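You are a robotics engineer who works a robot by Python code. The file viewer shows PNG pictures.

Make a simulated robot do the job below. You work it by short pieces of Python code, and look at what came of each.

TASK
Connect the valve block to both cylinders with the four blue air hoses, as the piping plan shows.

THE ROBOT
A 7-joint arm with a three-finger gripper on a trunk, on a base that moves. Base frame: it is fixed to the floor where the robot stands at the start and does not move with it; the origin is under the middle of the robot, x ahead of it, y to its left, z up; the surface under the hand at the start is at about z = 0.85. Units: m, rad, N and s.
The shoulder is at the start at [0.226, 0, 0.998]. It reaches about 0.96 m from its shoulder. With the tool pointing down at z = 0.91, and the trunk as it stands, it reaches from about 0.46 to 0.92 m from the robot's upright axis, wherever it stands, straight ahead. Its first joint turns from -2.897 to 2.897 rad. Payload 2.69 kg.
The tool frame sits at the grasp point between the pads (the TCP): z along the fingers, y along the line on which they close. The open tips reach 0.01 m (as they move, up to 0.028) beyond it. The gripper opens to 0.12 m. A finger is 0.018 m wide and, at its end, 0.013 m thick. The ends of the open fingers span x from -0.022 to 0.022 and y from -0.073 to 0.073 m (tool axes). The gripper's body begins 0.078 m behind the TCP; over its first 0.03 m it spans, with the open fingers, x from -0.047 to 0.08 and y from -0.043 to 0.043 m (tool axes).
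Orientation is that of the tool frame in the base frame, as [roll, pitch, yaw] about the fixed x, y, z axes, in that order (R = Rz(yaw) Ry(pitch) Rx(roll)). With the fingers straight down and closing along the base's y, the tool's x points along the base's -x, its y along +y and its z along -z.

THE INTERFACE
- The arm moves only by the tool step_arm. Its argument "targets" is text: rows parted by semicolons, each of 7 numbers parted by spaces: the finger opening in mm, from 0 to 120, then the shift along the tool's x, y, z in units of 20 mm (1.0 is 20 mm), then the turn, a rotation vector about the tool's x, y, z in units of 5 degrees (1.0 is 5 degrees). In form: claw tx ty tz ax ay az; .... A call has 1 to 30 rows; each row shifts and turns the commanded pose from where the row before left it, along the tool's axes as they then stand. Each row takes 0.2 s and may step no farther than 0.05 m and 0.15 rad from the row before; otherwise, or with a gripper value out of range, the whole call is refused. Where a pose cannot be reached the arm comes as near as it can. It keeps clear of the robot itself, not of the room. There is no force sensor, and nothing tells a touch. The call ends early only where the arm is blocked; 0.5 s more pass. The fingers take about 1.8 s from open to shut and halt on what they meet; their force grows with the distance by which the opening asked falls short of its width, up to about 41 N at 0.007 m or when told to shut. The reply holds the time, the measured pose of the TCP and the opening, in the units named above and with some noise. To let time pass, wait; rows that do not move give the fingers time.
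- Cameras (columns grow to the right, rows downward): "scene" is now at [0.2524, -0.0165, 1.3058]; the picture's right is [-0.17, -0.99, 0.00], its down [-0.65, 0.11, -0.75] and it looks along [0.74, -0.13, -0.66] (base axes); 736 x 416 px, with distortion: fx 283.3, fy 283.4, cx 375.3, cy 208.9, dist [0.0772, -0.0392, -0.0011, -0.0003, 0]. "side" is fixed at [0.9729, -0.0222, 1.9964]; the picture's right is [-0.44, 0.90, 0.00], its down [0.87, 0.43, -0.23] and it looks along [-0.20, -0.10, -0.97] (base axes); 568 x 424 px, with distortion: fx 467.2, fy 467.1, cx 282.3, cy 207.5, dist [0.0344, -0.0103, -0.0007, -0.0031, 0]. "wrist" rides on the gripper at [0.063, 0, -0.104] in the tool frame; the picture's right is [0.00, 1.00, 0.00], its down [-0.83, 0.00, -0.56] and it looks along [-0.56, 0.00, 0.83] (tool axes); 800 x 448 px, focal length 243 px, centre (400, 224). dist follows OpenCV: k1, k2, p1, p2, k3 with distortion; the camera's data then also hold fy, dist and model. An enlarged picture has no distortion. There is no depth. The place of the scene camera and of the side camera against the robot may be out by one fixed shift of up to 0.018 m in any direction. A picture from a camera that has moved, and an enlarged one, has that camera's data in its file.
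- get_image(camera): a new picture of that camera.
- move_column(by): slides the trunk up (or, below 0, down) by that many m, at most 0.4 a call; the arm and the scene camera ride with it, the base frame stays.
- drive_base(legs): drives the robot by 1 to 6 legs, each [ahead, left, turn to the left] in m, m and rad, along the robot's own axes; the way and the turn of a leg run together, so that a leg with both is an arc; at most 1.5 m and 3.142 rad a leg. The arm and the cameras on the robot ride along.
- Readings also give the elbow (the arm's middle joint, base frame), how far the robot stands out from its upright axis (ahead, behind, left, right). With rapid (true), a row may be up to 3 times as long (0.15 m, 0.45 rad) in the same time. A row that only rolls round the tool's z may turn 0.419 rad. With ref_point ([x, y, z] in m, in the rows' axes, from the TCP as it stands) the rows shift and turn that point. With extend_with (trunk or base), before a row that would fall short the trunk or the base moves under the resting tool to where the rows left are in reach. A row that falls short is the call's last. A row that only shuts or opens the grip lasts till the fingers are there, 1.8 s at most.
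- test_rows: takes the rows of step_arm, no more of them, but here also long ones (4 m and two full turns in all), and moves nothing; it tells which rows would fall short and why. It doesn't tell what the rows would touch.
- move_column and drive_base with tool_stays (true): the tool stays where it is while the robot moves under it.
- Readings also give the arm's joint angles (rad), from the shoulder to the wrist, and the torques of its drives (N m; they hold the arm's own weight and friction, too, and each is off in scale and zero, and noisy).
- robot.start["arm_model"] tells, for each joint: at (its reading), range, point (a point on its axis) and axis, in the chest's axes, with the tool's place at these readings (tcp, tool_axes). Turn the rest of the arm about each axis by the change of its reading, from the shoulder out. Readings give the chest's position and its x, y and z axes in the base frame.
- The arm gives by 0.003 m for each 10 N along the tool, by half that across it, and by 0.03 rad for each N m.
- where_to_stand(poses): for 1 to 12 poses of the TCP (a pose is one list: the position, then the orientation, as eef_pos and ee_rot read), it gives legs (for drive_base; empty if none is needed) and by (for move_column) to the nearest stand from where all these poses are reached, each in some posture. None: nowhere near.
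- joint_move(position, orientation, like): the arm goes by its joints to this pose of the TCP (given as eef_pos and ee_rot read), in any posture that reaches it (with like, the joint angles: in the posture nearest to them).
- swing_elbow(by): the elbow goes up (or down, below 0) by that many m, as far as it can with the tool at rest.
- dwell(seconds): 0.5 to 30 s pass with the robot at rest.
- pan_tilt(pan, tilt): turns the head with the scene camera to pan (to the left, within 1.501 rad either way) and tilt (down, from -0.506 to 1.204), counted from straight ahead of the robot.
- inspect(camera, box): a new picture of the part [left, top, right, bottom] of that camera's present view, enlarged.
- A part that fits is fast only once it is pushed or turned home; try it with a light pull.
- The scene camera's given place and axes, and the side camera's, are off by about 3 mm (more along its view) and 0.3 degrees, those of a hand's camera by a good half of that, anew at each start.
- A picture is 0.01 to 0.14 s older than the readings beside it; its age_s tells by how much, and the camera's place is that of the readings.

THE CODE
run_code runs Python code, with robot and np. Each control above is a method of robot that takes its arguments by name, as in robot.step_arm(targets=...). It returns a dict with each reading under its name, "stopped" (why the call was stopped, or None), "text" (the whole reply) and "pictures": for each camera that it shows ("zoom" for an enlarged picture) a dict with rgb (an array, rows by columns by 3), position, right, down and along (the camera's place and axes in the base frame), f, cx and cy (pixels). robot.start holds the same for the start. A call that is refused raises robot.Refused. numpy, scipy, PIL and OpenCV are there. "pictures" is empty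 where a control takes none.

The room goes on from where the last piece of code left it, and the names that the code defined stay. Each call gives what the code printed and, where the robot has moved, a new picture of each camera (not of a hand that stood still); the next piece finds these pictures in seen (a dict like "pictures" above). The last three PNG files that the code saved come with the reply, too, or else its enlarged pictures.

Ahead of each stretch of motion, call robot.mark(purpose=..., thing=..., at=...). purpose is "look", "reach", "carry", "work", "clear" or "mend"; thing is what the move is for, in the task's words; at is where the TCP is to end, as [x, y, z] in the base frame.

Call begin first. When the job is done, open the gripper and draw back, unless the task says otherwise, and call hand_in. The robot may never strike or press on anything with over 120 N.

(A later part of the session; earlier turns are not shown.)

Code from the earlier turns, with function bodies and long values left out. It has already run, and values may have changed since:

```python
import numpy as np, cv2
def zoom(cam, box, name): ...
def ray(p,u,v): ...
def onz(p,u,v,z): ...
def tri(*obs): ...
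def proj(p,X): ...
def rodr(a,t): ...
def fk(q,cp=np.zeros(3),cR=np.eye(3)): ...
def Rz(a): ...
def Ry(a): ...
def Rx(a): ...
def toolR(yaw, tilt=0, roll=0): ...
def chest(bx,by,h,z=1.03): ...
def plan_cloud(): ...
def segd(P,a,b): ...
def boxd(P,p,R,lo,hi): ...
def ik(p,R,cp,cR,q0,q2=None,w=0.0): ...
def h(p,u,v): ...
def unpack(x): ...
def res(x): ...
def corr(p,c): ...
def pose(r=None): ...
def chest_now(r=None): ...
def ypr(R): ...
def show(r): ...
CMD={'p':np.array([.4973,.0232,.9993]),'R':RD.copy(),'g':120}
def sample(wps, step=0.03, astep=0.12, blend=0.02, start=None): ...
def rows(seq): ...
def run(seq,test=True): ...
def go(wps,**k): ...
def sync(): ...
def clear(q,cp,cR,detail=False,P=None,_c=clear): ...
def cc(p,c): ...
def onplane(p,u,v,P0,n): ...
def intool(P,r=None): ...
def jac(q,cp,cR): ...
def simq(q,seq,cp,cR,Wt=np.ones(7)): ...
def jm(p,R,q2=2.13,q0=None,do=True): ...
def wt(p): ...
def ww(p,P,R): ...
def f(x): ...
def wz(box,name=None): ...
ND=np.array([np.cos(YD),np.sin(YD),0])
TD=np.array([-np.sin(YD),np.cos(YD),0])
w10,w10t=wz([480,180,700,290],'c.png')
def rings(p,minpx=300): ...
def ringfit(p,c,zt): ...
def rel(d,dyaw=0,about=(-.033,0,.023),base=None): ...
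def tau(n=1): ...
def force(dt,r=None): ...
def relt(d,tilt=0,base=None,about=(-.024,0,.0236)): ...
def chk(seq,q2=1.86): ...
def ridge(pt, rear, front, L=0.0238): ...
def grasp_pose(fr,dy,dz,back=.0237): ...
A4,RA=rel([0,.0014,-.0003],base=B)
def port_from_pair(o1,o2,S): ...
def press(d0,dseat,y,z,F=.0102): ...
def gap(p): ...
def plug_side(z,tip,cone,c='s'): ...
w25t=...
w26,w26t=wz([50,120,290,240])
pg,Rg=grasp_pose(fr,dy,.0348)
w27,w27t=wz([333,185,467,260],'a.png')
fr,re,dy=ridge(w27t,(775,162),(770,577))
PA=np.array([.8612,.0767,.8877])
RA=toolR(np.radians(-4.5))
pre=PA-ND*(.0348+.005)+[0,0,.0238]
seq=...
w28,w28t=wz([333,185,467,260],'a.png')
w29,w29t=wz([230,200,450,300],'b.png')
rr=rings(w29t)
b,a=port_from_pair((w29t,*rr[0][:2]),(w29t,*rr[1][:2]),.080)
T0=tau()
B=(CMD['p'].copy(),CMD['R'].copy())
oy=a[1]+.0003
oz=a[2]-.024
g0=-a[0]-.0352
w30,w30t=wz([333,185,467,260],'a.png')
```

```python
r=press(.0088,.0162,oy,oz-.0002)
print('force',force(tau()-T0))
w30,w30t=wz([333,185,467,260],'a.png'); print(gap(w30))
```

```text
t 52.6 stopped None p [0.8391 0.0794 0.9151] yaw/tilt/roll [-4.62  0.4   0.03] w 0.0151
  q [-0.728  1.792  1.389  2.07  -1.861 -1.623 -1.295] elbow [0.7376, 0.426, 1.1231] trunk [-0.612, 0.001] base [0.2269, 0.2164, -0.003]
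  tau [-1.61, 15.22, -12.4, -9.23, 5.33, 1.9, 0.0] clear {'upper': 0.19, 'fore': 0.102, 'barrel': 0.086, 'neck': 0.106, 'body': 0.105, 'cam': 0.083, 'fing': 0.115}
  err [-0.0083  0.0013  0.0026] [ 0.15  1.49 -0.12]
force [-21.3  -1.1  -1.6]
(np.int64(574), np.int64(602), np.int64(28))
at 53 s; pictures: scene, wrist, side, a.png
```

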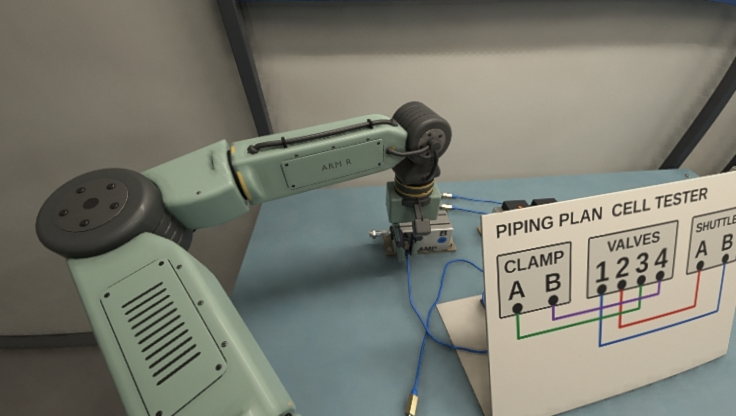

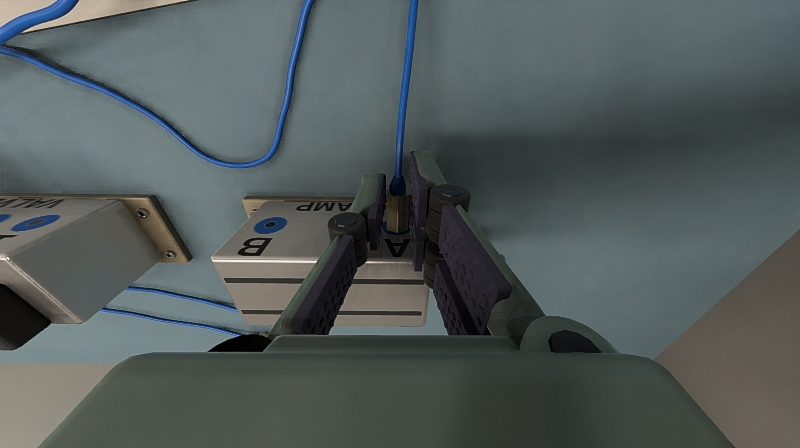

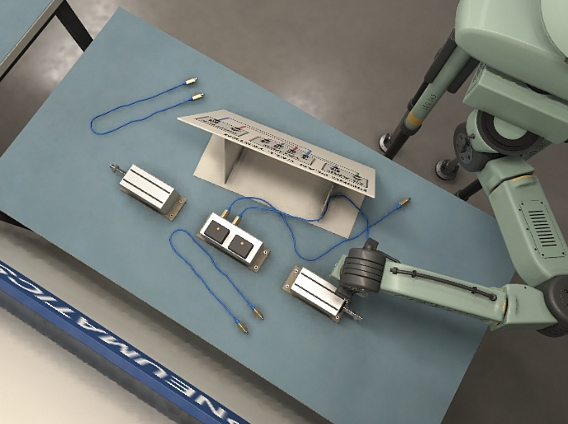

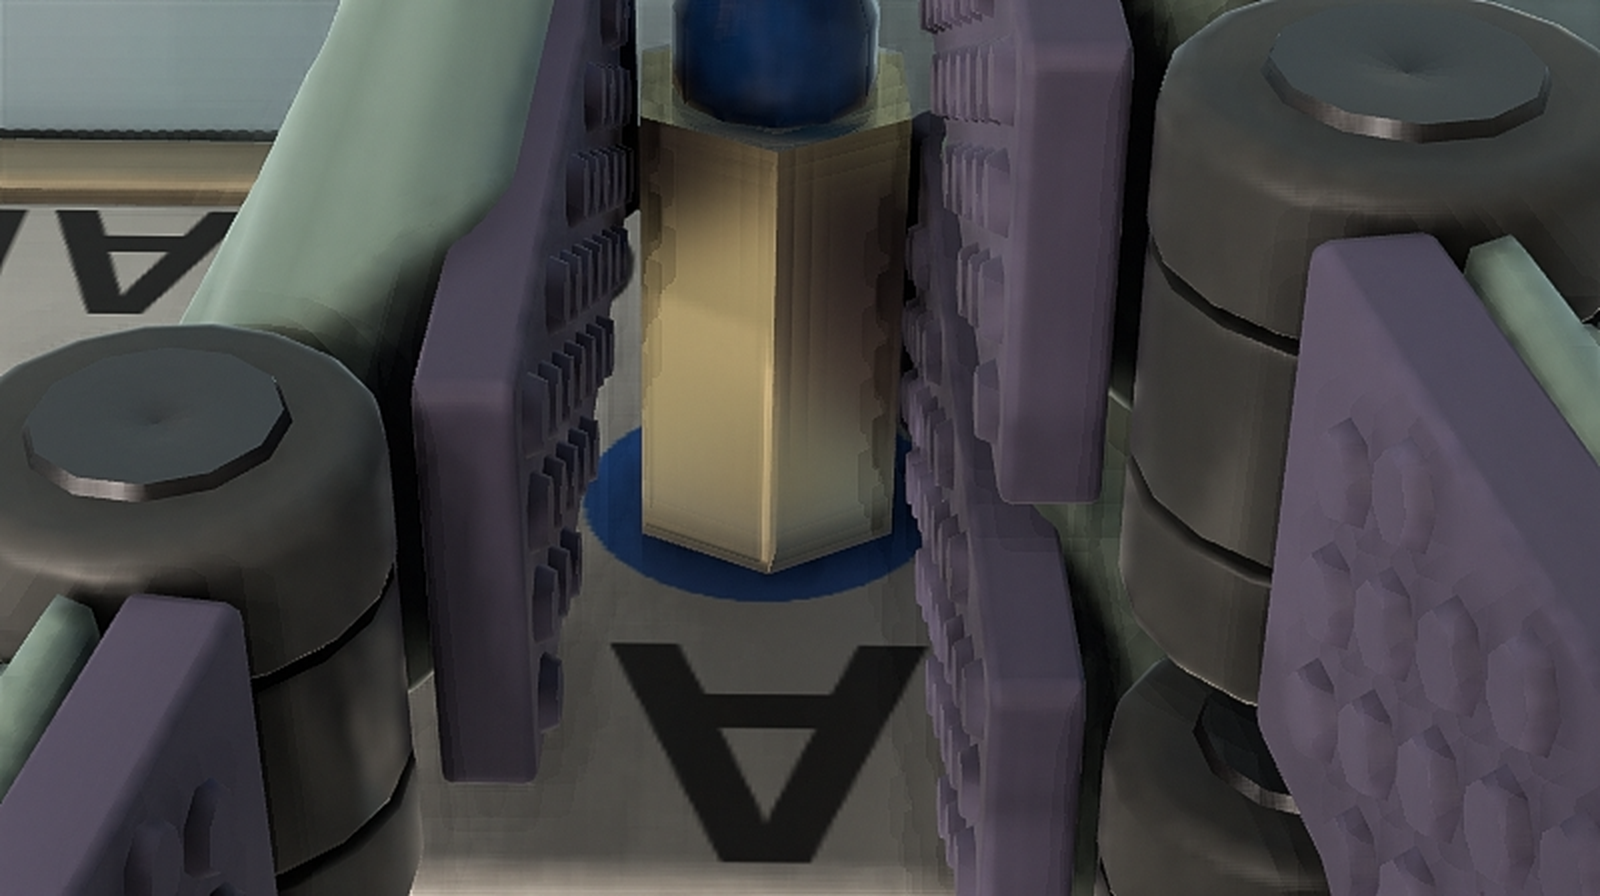

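```python
r=run([(*relt([-.020,oy+.0003,oz],-.4,base=B),0),(*relt([-.0148,oy,oz],.1,base=B),0)])
print('force',force(tau()-T0)); w31,_=wz([333,185,467,260]); g=gap(w31); print(g)
z15=zoom('side',[220,295,280,340],'b.png')
if g[2]<=32:
    robot.mark(purpose='clear',thing='second hose, plug in CLAMP port A',at=[0.835,0.079,0.965])
    pn,Rn=relt([-.0182,oy,oz],-.1,base=B); pu,Ru=relt([-.014,oy,-.02],0,base=B)
    seq=[(pn,Rn,0),(pn,Rn,28)]+sample([(pu,Ru,28),(pu+[0,-.005,.035],toolR(np.radians(2)),30)],start=(pn,Rn,28),step=.03)
    r=run(seq)
```

```text
t 53.3 stopped None p [0.8389 0.0794 0.915 ] yaw/tilt/roll [-4.5  -0.06 -0.09] w 0.0151
  q [-0.735  1.791  1.381  2.084 -1.854 -1.621 -1.306] elbow [0.7362, 0.4252, 1.1198] trunk [-0.612, 0.001] base [0.2275, 0.2162, -0.003]
  tau [-0.14, 12.59, -9.8, -0.73, -0.71, -0.45, -0.08] clear {'upper': 0.189, 'fore': 0.102, 'barrel': 0.086, 'neck': 0.106, 'body': 0.104, 'cam': 0.082, 'fing': 0.117}
  err [0.0026 0.0012 0.0022] [-0.1  -0.15 -0.  ]
force [ 3.8  1.4 -0.5]
(np.int64(574), np.int64(602), np.int64(28))
t 55.0 stopped None p [0.8369 0.0744 0.968 ] yaw/tilt/roll [ 1.87 -0.11  0.09] w 0.0304
  q [-0.721  1.873  1.293  2.023 -1.963 -1.677 -1.403] elbow [0.7332, 0.4181, 1.15] trunk [-0.612, 0.001] base [0.2271, 0.2163, -0.003]
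  tau [-0.14, 12.39, -10.11, -2.58, 0.05, 0.18, -0.02] clear {'upper': 0.189, 'fore': 0.117, 'barrel': 0.106, 'neck': 0.101, 'body': 0.09, 'cam': 0.056, 'fing': 0.125}
  err [0.0015 0.0011 0.0015] [ 0.1  -0.11 -0.13]
at 55 s; pictures: scene, wrist, side, b.png
```

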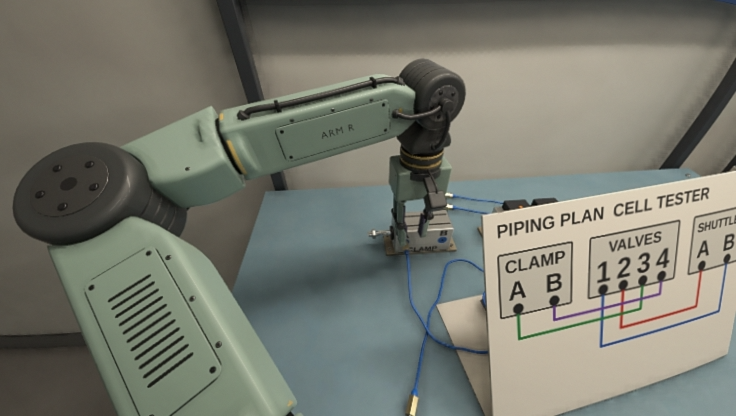

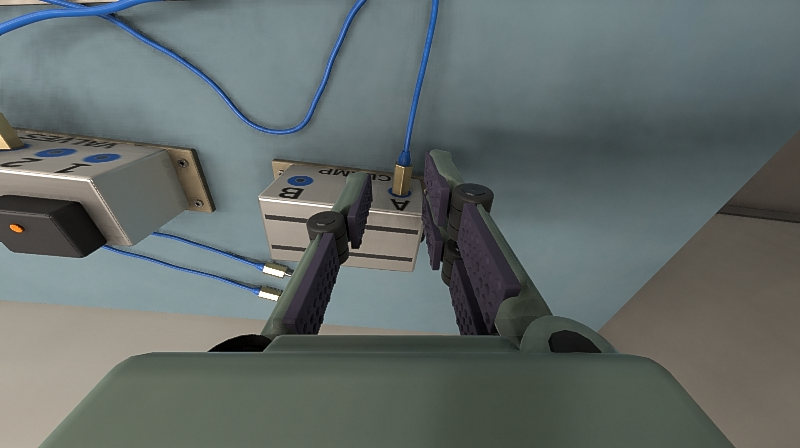

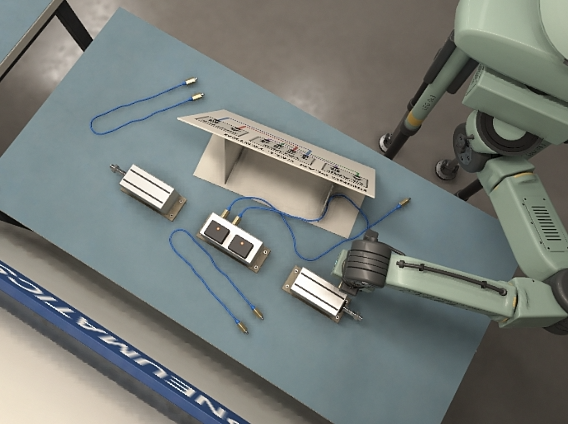

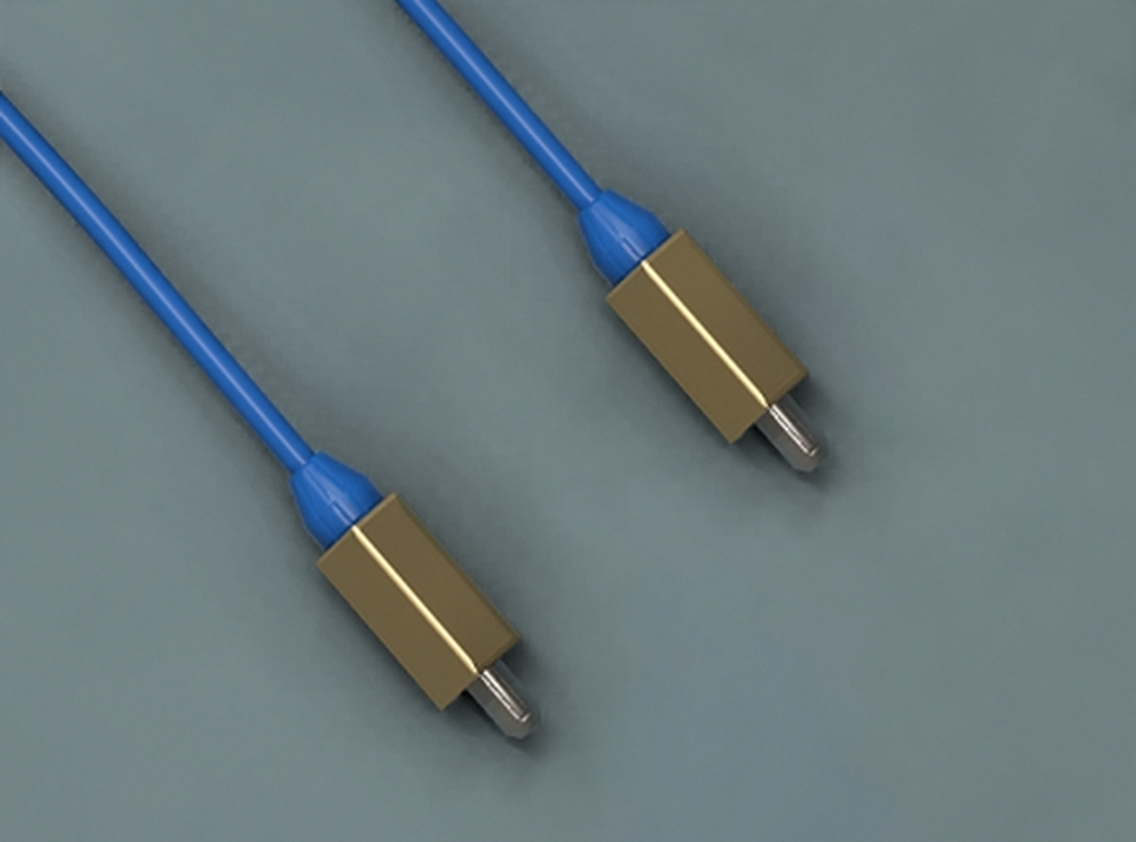

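```python
T,yw=plug_side(z15,(818,466),(592,198)); Tb,ywb=plug_side(z15,(528,735),(302,460))
robot.mark(purpose='reach',thing='third blue air hose, plug',at=[float(T[0]),float(T[1]),0.879])
seq=sample([([0.95,-0.04,0.968],toolR(np.radians(45)),30),([T[0],T[1],0.912],toolR(yw),30)],step=.04)
if chk(seq,1.75)>.015:
    r=run(seq)
    w32,w32t=wz([310,120,490,220],'a.png')
```

```text
len 0.0437882599498416 tcp [ 0.9879 -0.0849  0.857 ] yaw 67.51148470234719
len 0.044143508791975546 tcp [ 1.0328 -0.1027  0.857 ] yaw 67.21675336040093
min clear {'upper': 0.122, 'fore': 0.12, 'barrel': 0.111, 'neck': 0.108, 'body': 0.1, 'cam': 0.065, 'fing': 0.13} end q [-0.13  1.75  1.51  1.25 -1.72 -1.68 -2.32] 0.0
t 57.7 stopped None p [ 0.987  -0.0835  0.9132] yaw/tilt/roll [67.41 -0.17 -0.03] w 0.0304
  q [-0.126  1.874  1.676  1.26  -1.887 -1.569 -2.299] elbow [0.799, 0.2275, 1.1407] trunk [-0.612, 0.001] base [0.2271, 0.2163, -0.003]
  tau [0.23, 19.85, -10.22, -2.69, -0.1, 0.0, -0.09] clear {'upper': 0.121, 'fore': 0.137, 'barrel': 0.22, 'neck': 0.241, 'body': 0.228, 'cam': 0.237, 'fing': 0.21}
  err [-0.0009  0.0014  0.0012] [ 0.15 -0.1  -0.1 ]
at 58 s; pictures: scene, wrist, side, a.png
```

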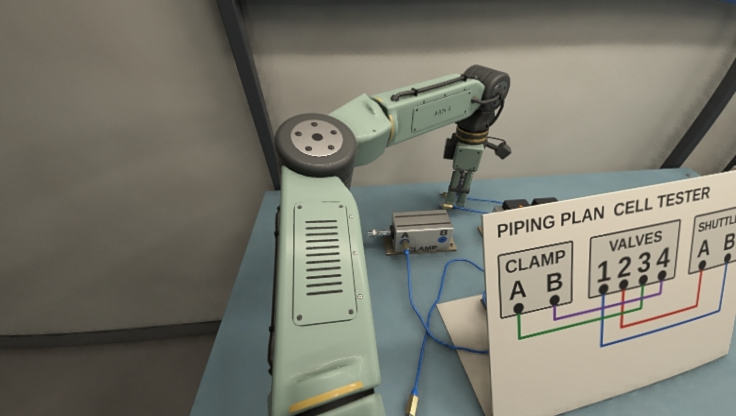

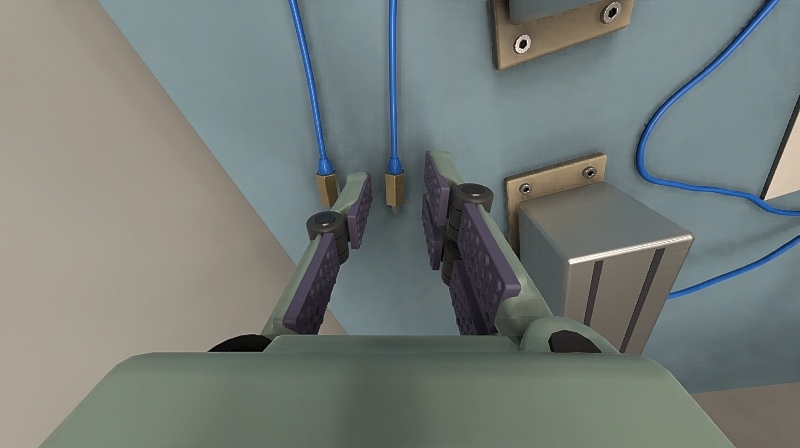

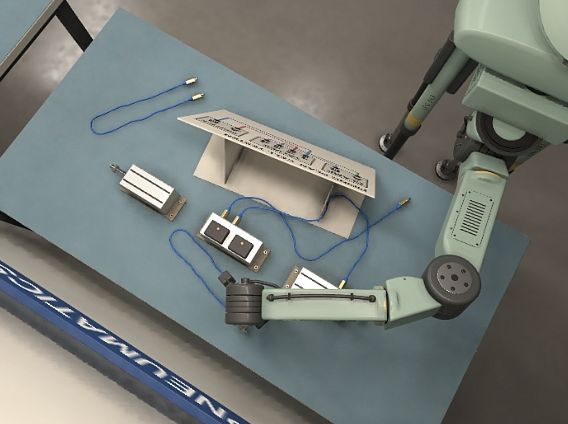

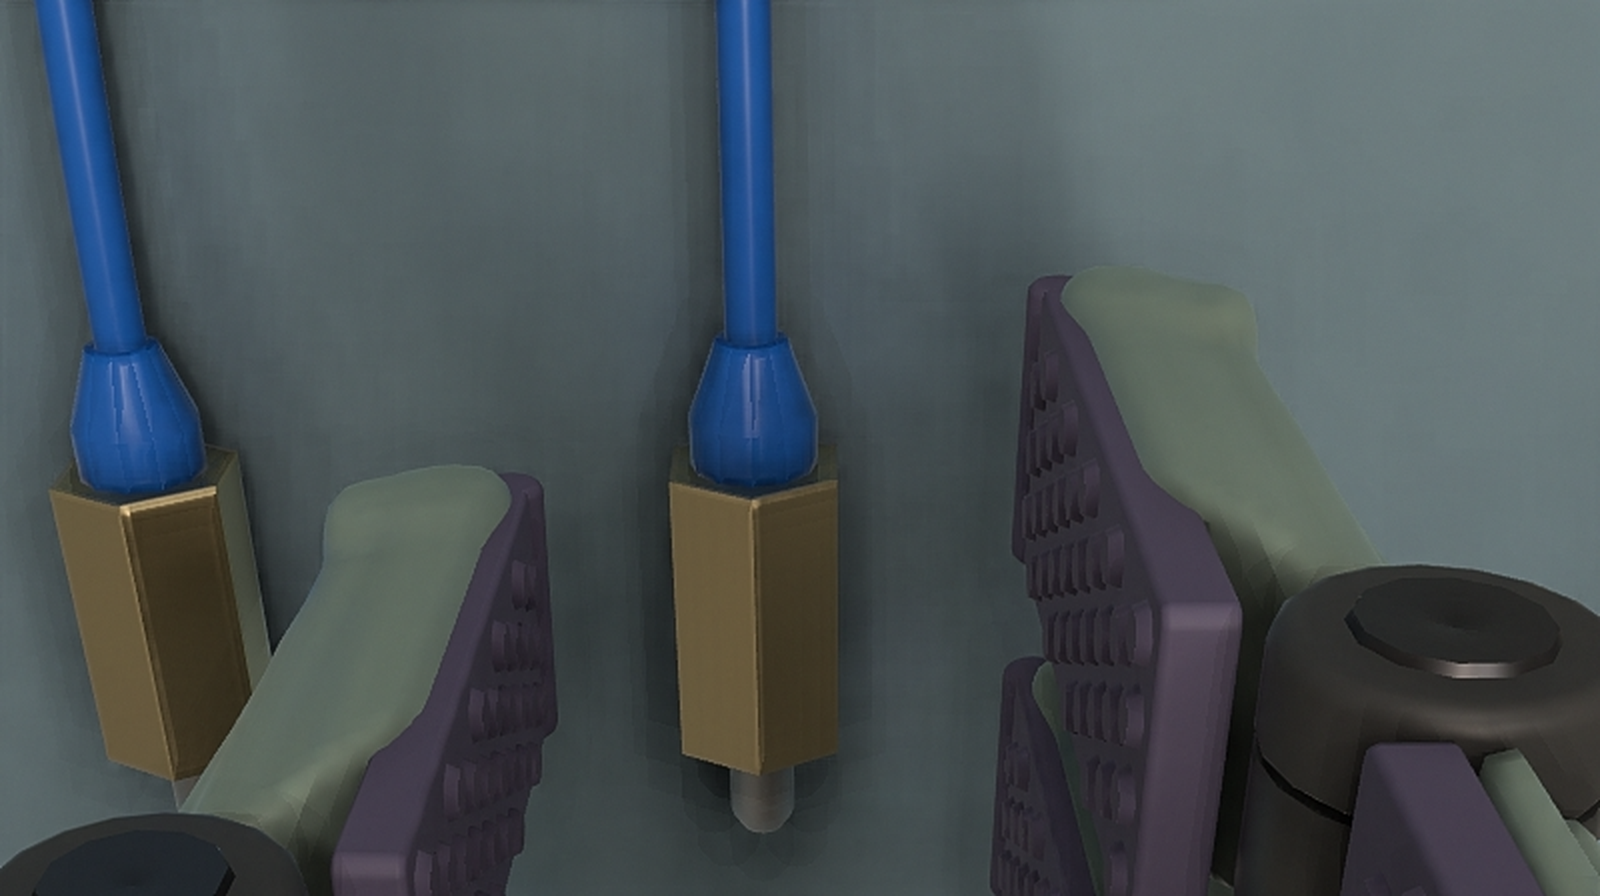

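```python
fr,re,dy=ridge(w32t,(755,499),(762,774)); print(fr,re,dy)
pg,Rg=grasp_pose(fr,dy,.035); print(pg,ypr(Rg))
r=run(sample([(pg,Rg,28)],step=.02)+[(pg,Rg,0)])
w33,w33t=wz([333,185,467,260],'a.png')
```

```text
[-0.0251 -0.0017  0.0497] [-0.0014 -0.002   0.0497] 0.8934014037577507
[ 0.9903 -0.0843  0.877 ] [68.4049  0.      0.    ]
t 59.6 stopped None p [ 0.9895 -0.0829  0.8782] yaw/tilt/roll [68.5  -0.29  0.09] w 0.015
  q [-0.127  1.829  1.71   1.276 -1.855 -1.52  -2.325] elbow [0.8049, 0.2252, 1.1235] trunk [-0.612, 0.001] base [0.2271, 0.2163, -0.003]
  tau [-0.16, 19.7, -10.33, -2.17, -0.02, 0.15, -0.05] clear {'upper': 0.123, 'fore': 0.138, 'barrel': 0.221, 'neck': 0.244, 'body': 0.231, 'cam': 0.251, 'fing': 0.211}
  err [-0.0008  0.0014  0.0012] [ 0.3  -0.02  0.1 ]
at 60 s; pictures: scene, wrist, side, a.png
```

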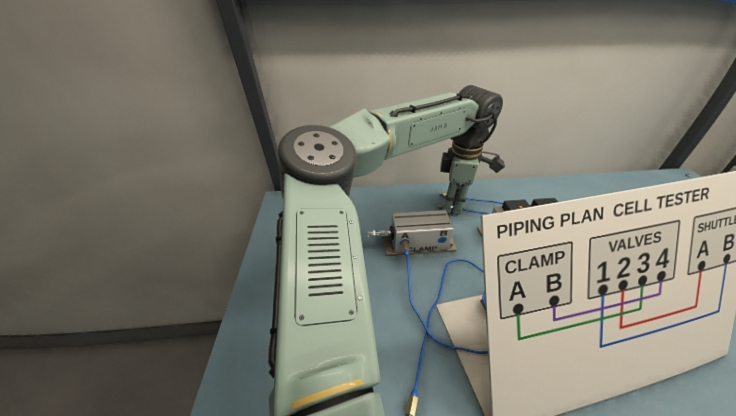

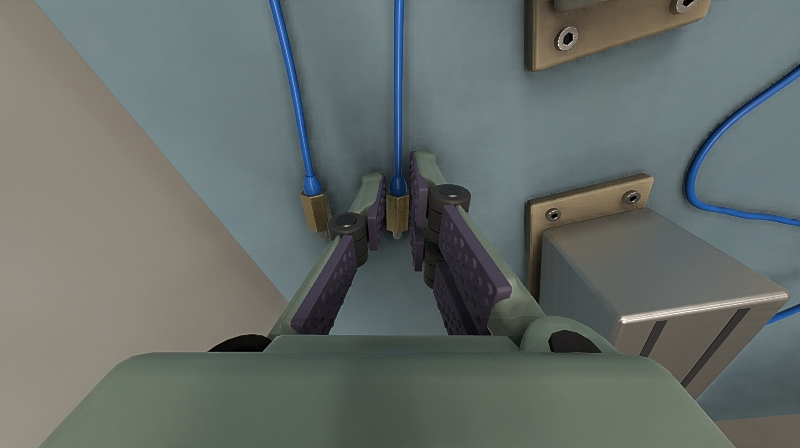

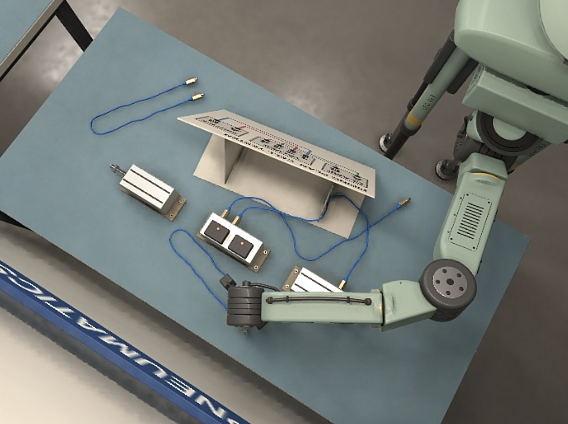

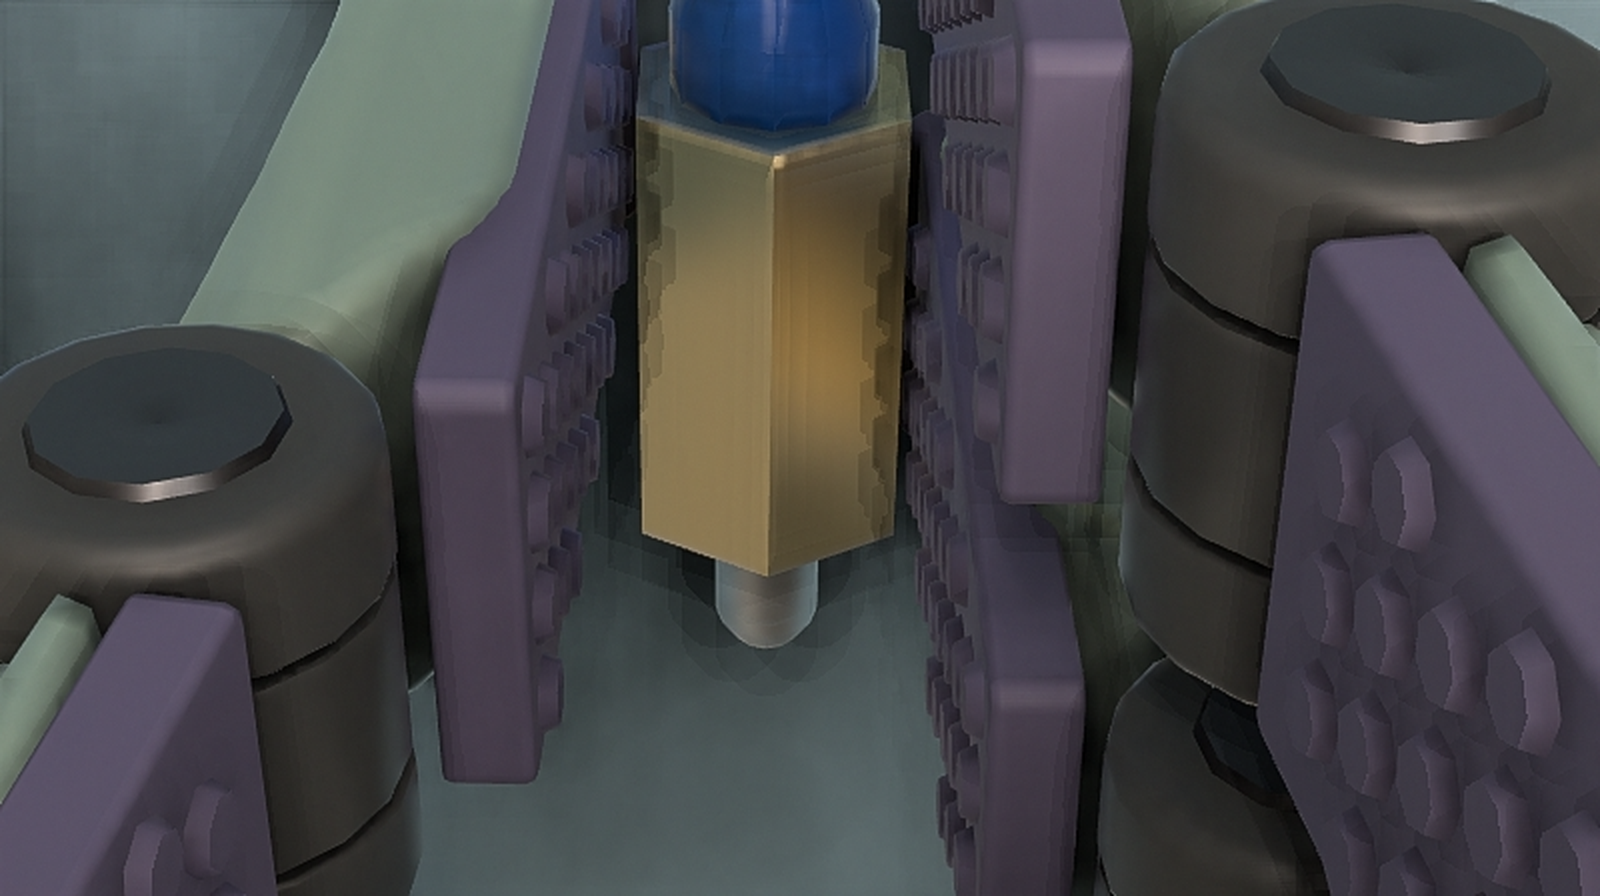

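```python
fr,re,dy=ridge(w33t,(775,153),(768,576)); print(fr,re,dy)
robot.mark(purpose='carry',thing='third hose, plug to valve port 2',at=[0.817,-0.181,0.912])
seq=sample([([0.975,-0.105,0.96],toolR(np.radians(66)),0),([0.90,-0.21,1.06],toolR(np.radians(50)),0),([0.825,-0.235,1.05],toolR(np.radians(28)),0)],step=.035)
if chk(seq,1.85)>.015:
    r=run(seq)
    z16=zoom('side',[140,170,300,340],'a.png')
```

```text
[-0.0232 -0.0001  0.0142] [0.0006 0.0002 0.0142] -0.9356039392411901
min clear {'upper': 0.02, 'fore': 0.048, 'barrel': 0.15, 'neck': 0.084, 'body': 0.051, 'cam': 0.03, 'fing': 0.072} end q [ 0.26  1.85  1.26  1.18 -1.73 -1.95 -2.02] 0.0
t 62.5 stopped None p [ 0.8248 -0.2338  1.053 ] yaw/tilt/roll [28.22 -0.29  0.03] w 0.015
  q [ 0.23   2.04   1.531  1.18  -1.995 -1.78  -1.963] elbow [0.7612, 0.1077, 1.1998] trunk [-0.612, 0.001] base [0.2271, 0.2163, -0.003]
  tau [-0.34, 18.05, -9.63, -2.77, -0.09, 0.06, -0.09] clear {'upper': 0.045, 'fore': 0.072, 'barrel': 0.153, 'neck': 0.085, 'body': 0.051, 'cam': 0.032, 'fing': 0.072}
  err [-0.0002  0.0012  0.003 ] [ 0.16 -0.24  0.22]
at 62 s; pictures: scene, wrist, side, a.png
```

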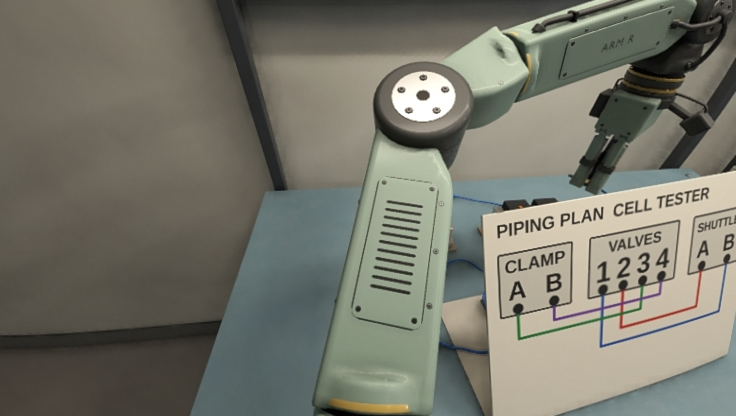

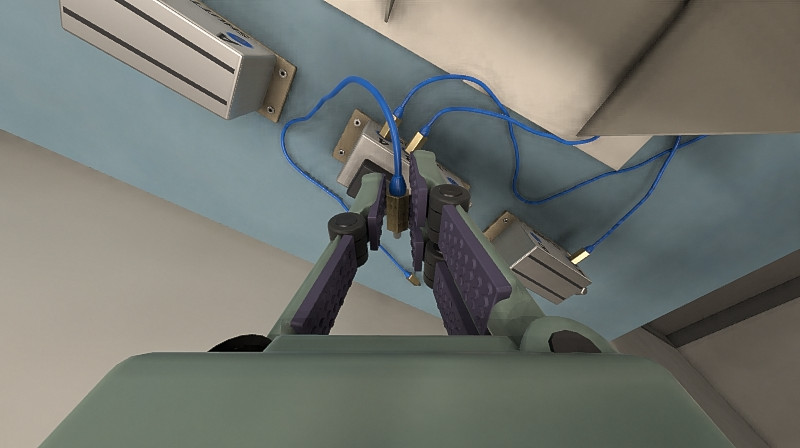

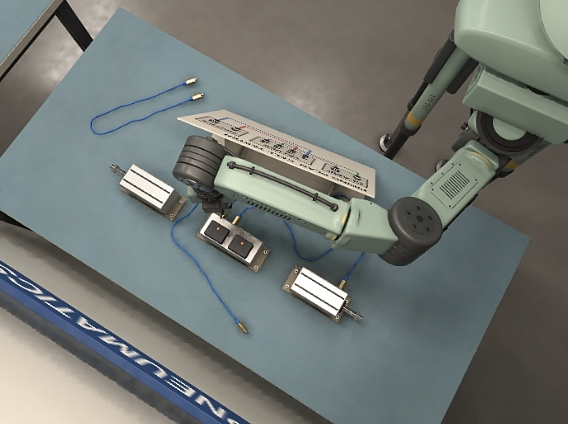

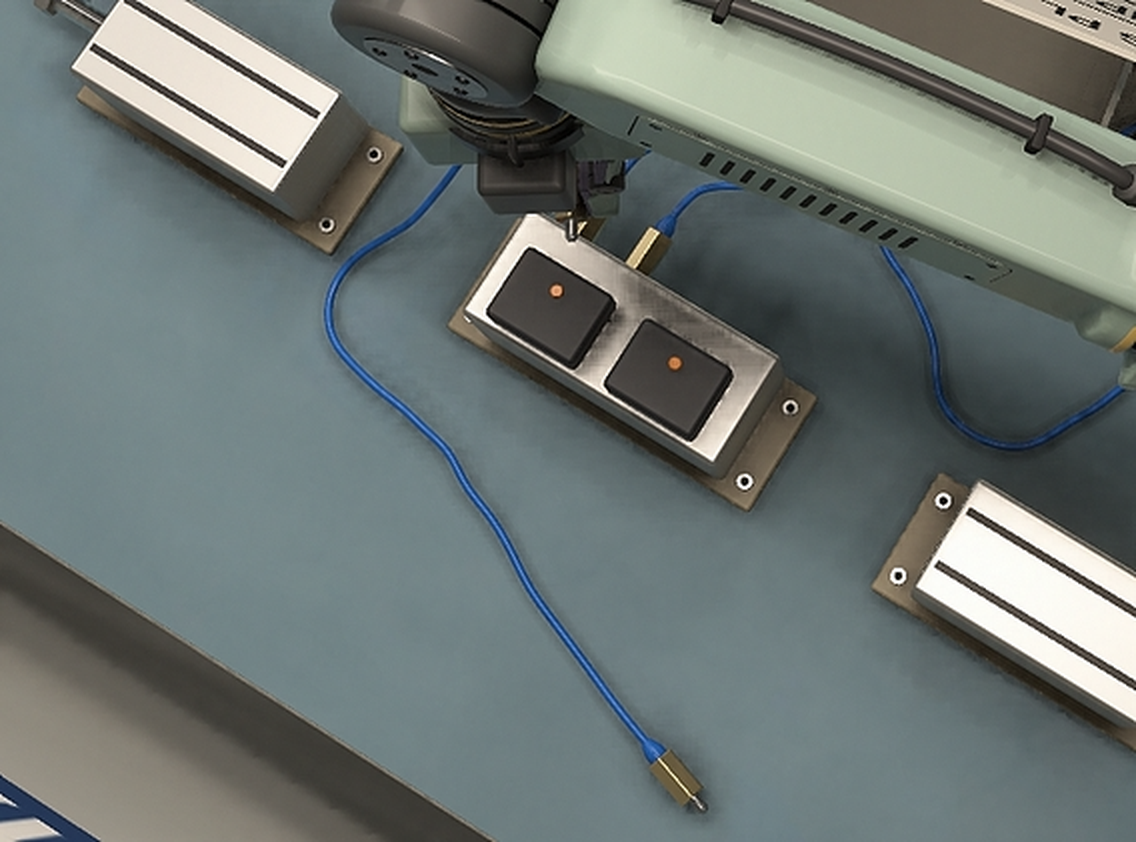

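```python
RA=toolR(np.radians(-4.3))
pre=A4+TD*.0655-ND*.008+[0,0,-.0008]
seq=sample([([0.822,-0.195,0.99],toolR(np.radians(15)),0),([0.803,-0.176,0.952],toolR(np.radians(3)),0),(pre-ND*.004+[0,.003,.012],RA,0),(pre-ND*.004,RA,0)],step=.03,blend=.012)+[(pre,RA,0)]
print([s[0] for s in seq])
if chk(seq,1.85)>.012:
    r=run(seq)
    w34,w34t=wz([333,185,467,260],'a.png')
    w35,w35t=wz([90,190,470,290],'b.png'); print(rings(w34t),rings(w35t,100))
```

```text
[array([ 0.8244, -0.2272,  1.0383]), array([ 0.8232, -0.2116,  1.0149]), array([ 0.8212, -0.1965,  0.9918]), array([ 0.8125, -0.1855,  0.9709]), array([ 0.8033, -0.1769,  0.9498]), array([ 0.799 , -0.1763,  0.9252]), array([ 0.7983, -0.1786,  0.9119]), array([ 0.8023, -0.179 ,  0.9119])]
min clear {'upper': 0.031, 'fore': 0.045, 'barrel': 0.031, 'neck': 0.047, 'body': 0.048, 'cam': 0.017, 'fing': 0.073} end q [-0.    1.85  1.54  1.65 -1.85 -1.57 -1.58] 0.0
t 64.4 stopped None p [ 0.8018 -0.1774  0.9141] yaw/tilt/roll [-4.27  0.11 -0.15] w 0.015
  q [-0.009  1.847  1.531  1.653 -1.85  -1.585 -1.581] elbow [0.8015, 0.185, 1.1346] trunk [-0.612, 0.001] base [0.2271, 0.2163, -0.003]
  tau [0.21, 16.45, -11.46, -2.26, -0.08, 0.01, -0.01] clear {'upper': 0.093, 'fore': 0.05, 'barrel': 0.036, 'neck': 0.052, 'body': 0.061, 'cam': 0.037, 'fing': 0.081}
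  err [-0.0005  0.0016  0.0022] [-0.14  0.13  0.03]
[(np.float64(49.63), np.float64(129.52), 501, 9470), (np.float64(371.43), np.float64(354.8), 2473, 11912)] [(np.float64(642.15), np.float64(232.97), 308, 1417)]
at 64 s; pictures: scene, wrist, side, a.png, b.png
```

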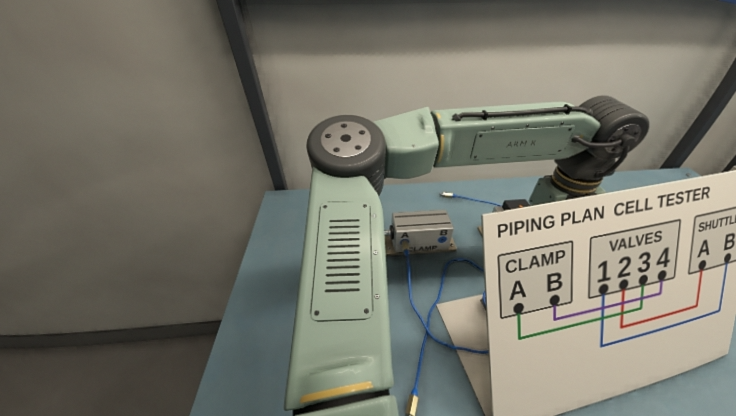

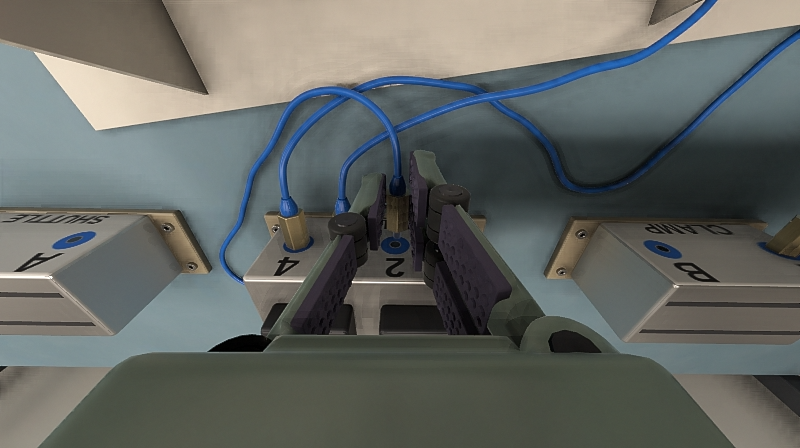

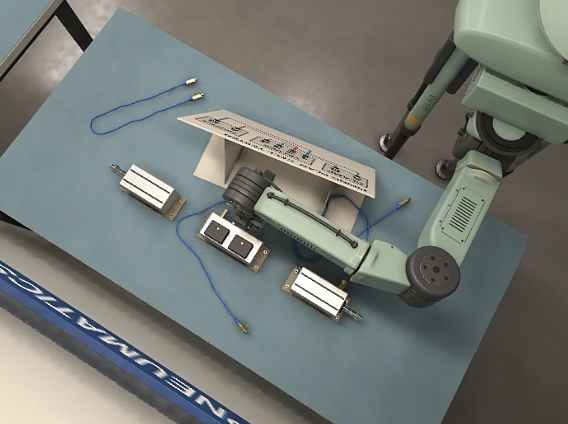

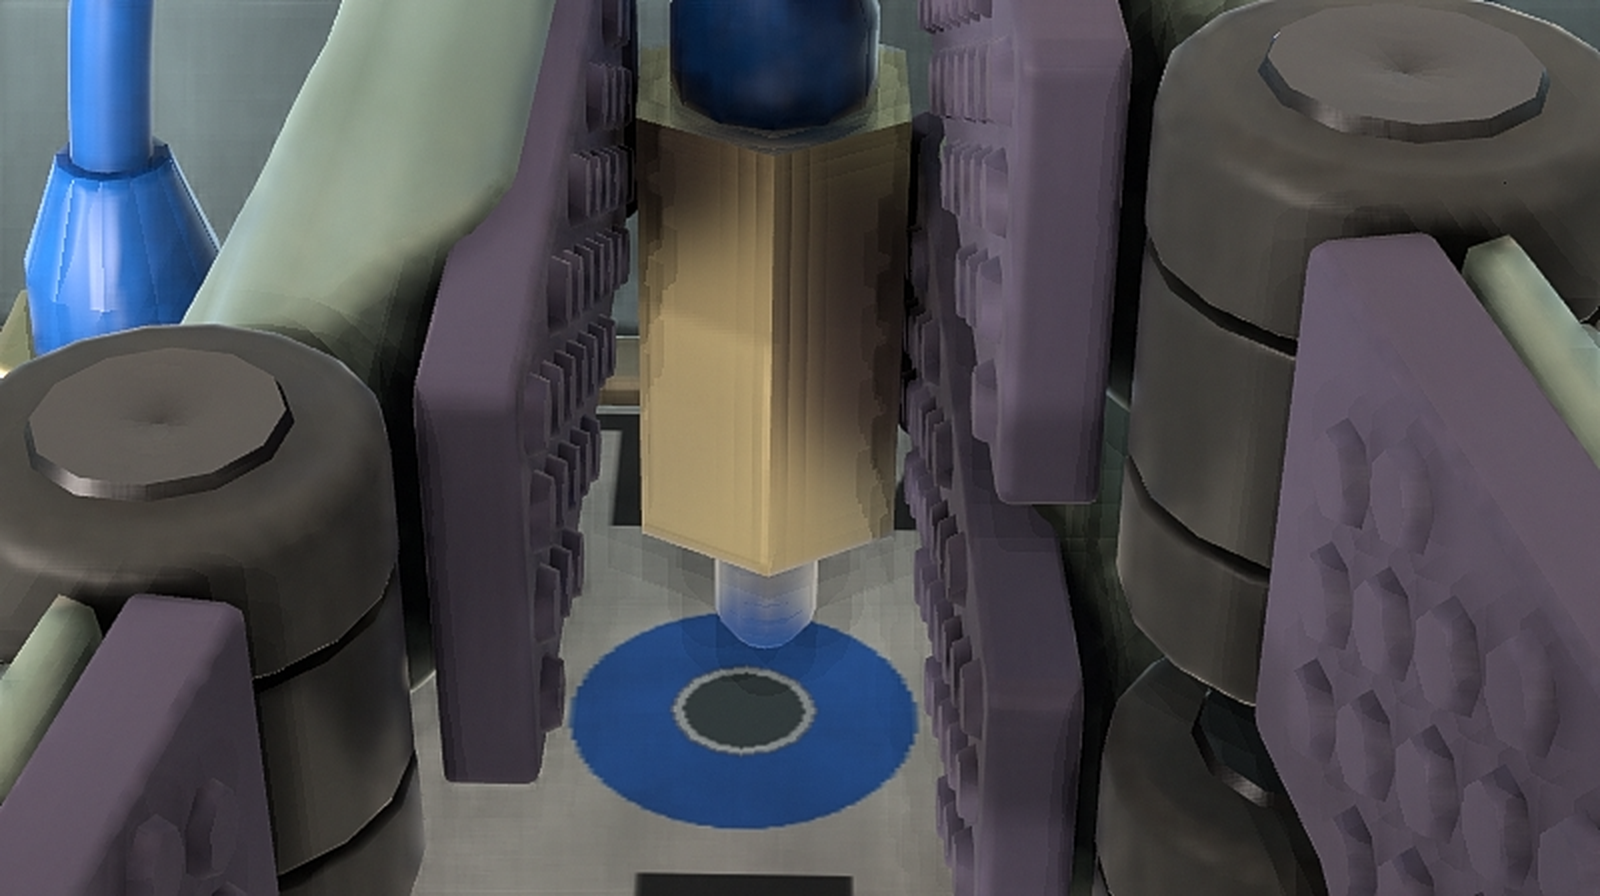

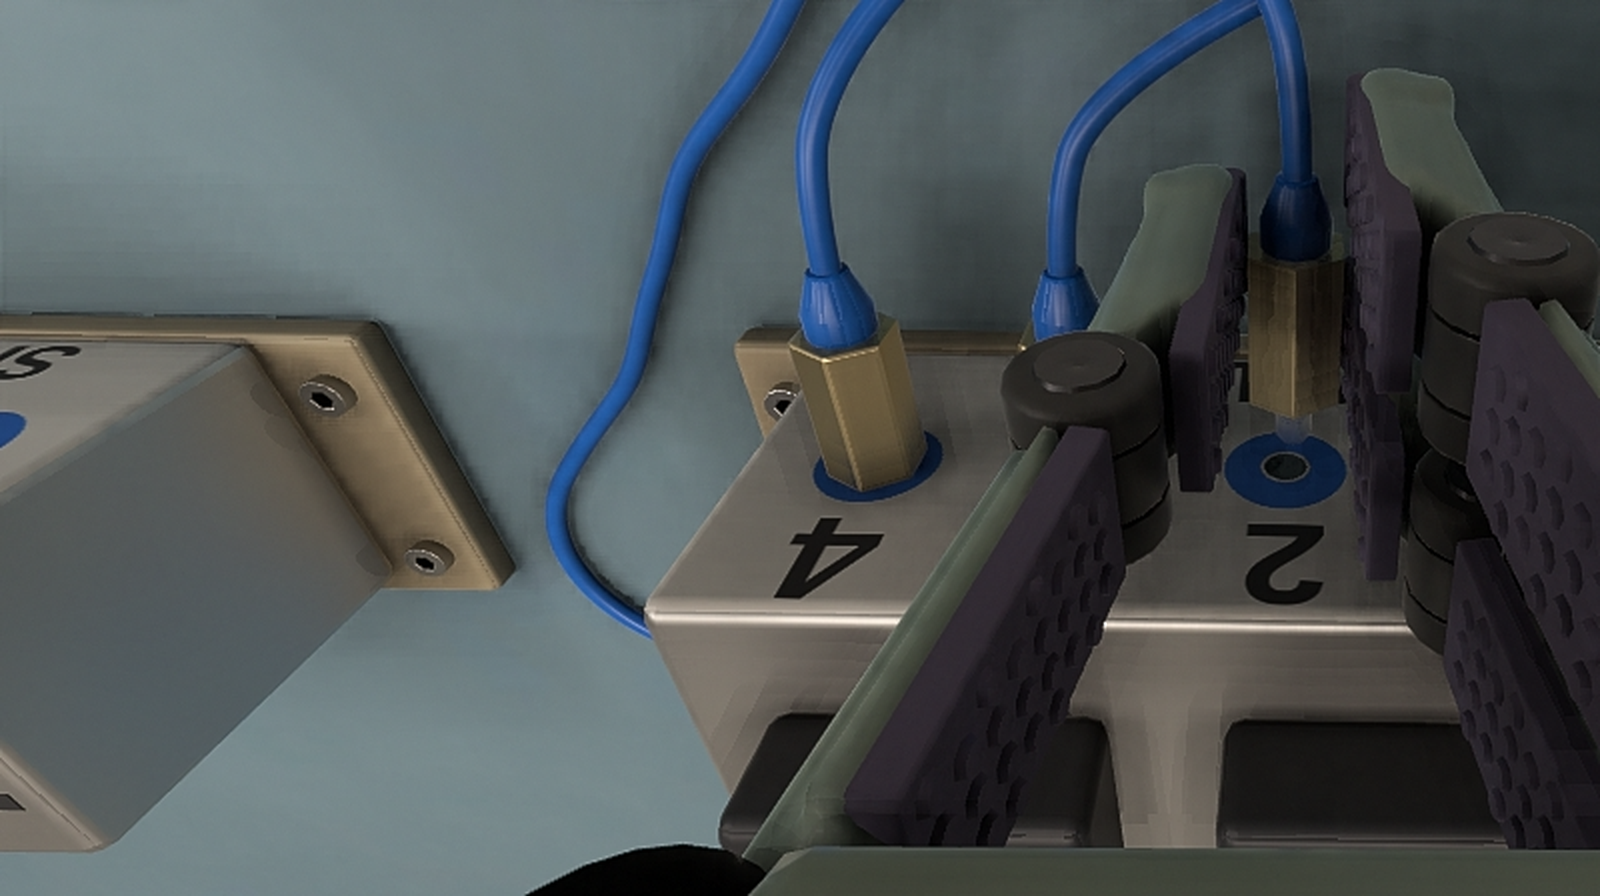

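```python
T0=tau(); B=(CMD['p'].copy(),CMD['R'].copy())
robot.mark(purpose='work',thing='third hose, push plug into valve port 2',at=[0.817,-0.181,0.912])
oy,oz,g0=-.0011,.0004,.0049
r=run([(*rel([-.002,oy,oz],base=B),0),(*rel([-g0+.0005,oy,oz],base=B),0),(*rel([-g0-.0028,oy,oz],base=B),0)])
print('force',force(tau()-T0))
w36,w36t=wz([333,185,467,260],'a.png'); print(gap(w36))
```

```text
t 65.5 stopped None p [ 0.8086 -0.1782  0.9146] yaw/tilt/roll [-4.27  0.11 -0.15] w 0.015
  q [-0.003  1.841  1.534  1.628 -1.847 -1.59  -1.564] elbow [0.798, 0.1805, 1.1329] trunk [-0.612, 0.001] base [0.2271, 0.2163, -0.003]
  tau [-0.11, 16.26, -10.93, -2.9, 0.55, 0.31, 0.06] clear {'upper': 0.091, 'fore': 0.057, 'barrel': 0.042, 'neck': 0.059, 'body': 0.068, 'cam': 0.043, 'fing': 0.083}
  err [-0.0013  0.0024  0.0031] [-0.14  0.13  0.03]
force [-2.5 -1.2  1.5]
(np.int64(578), np.int64(730), np.int64(152))
at 65 s; pictures: scene, wrist, side, a.png
```

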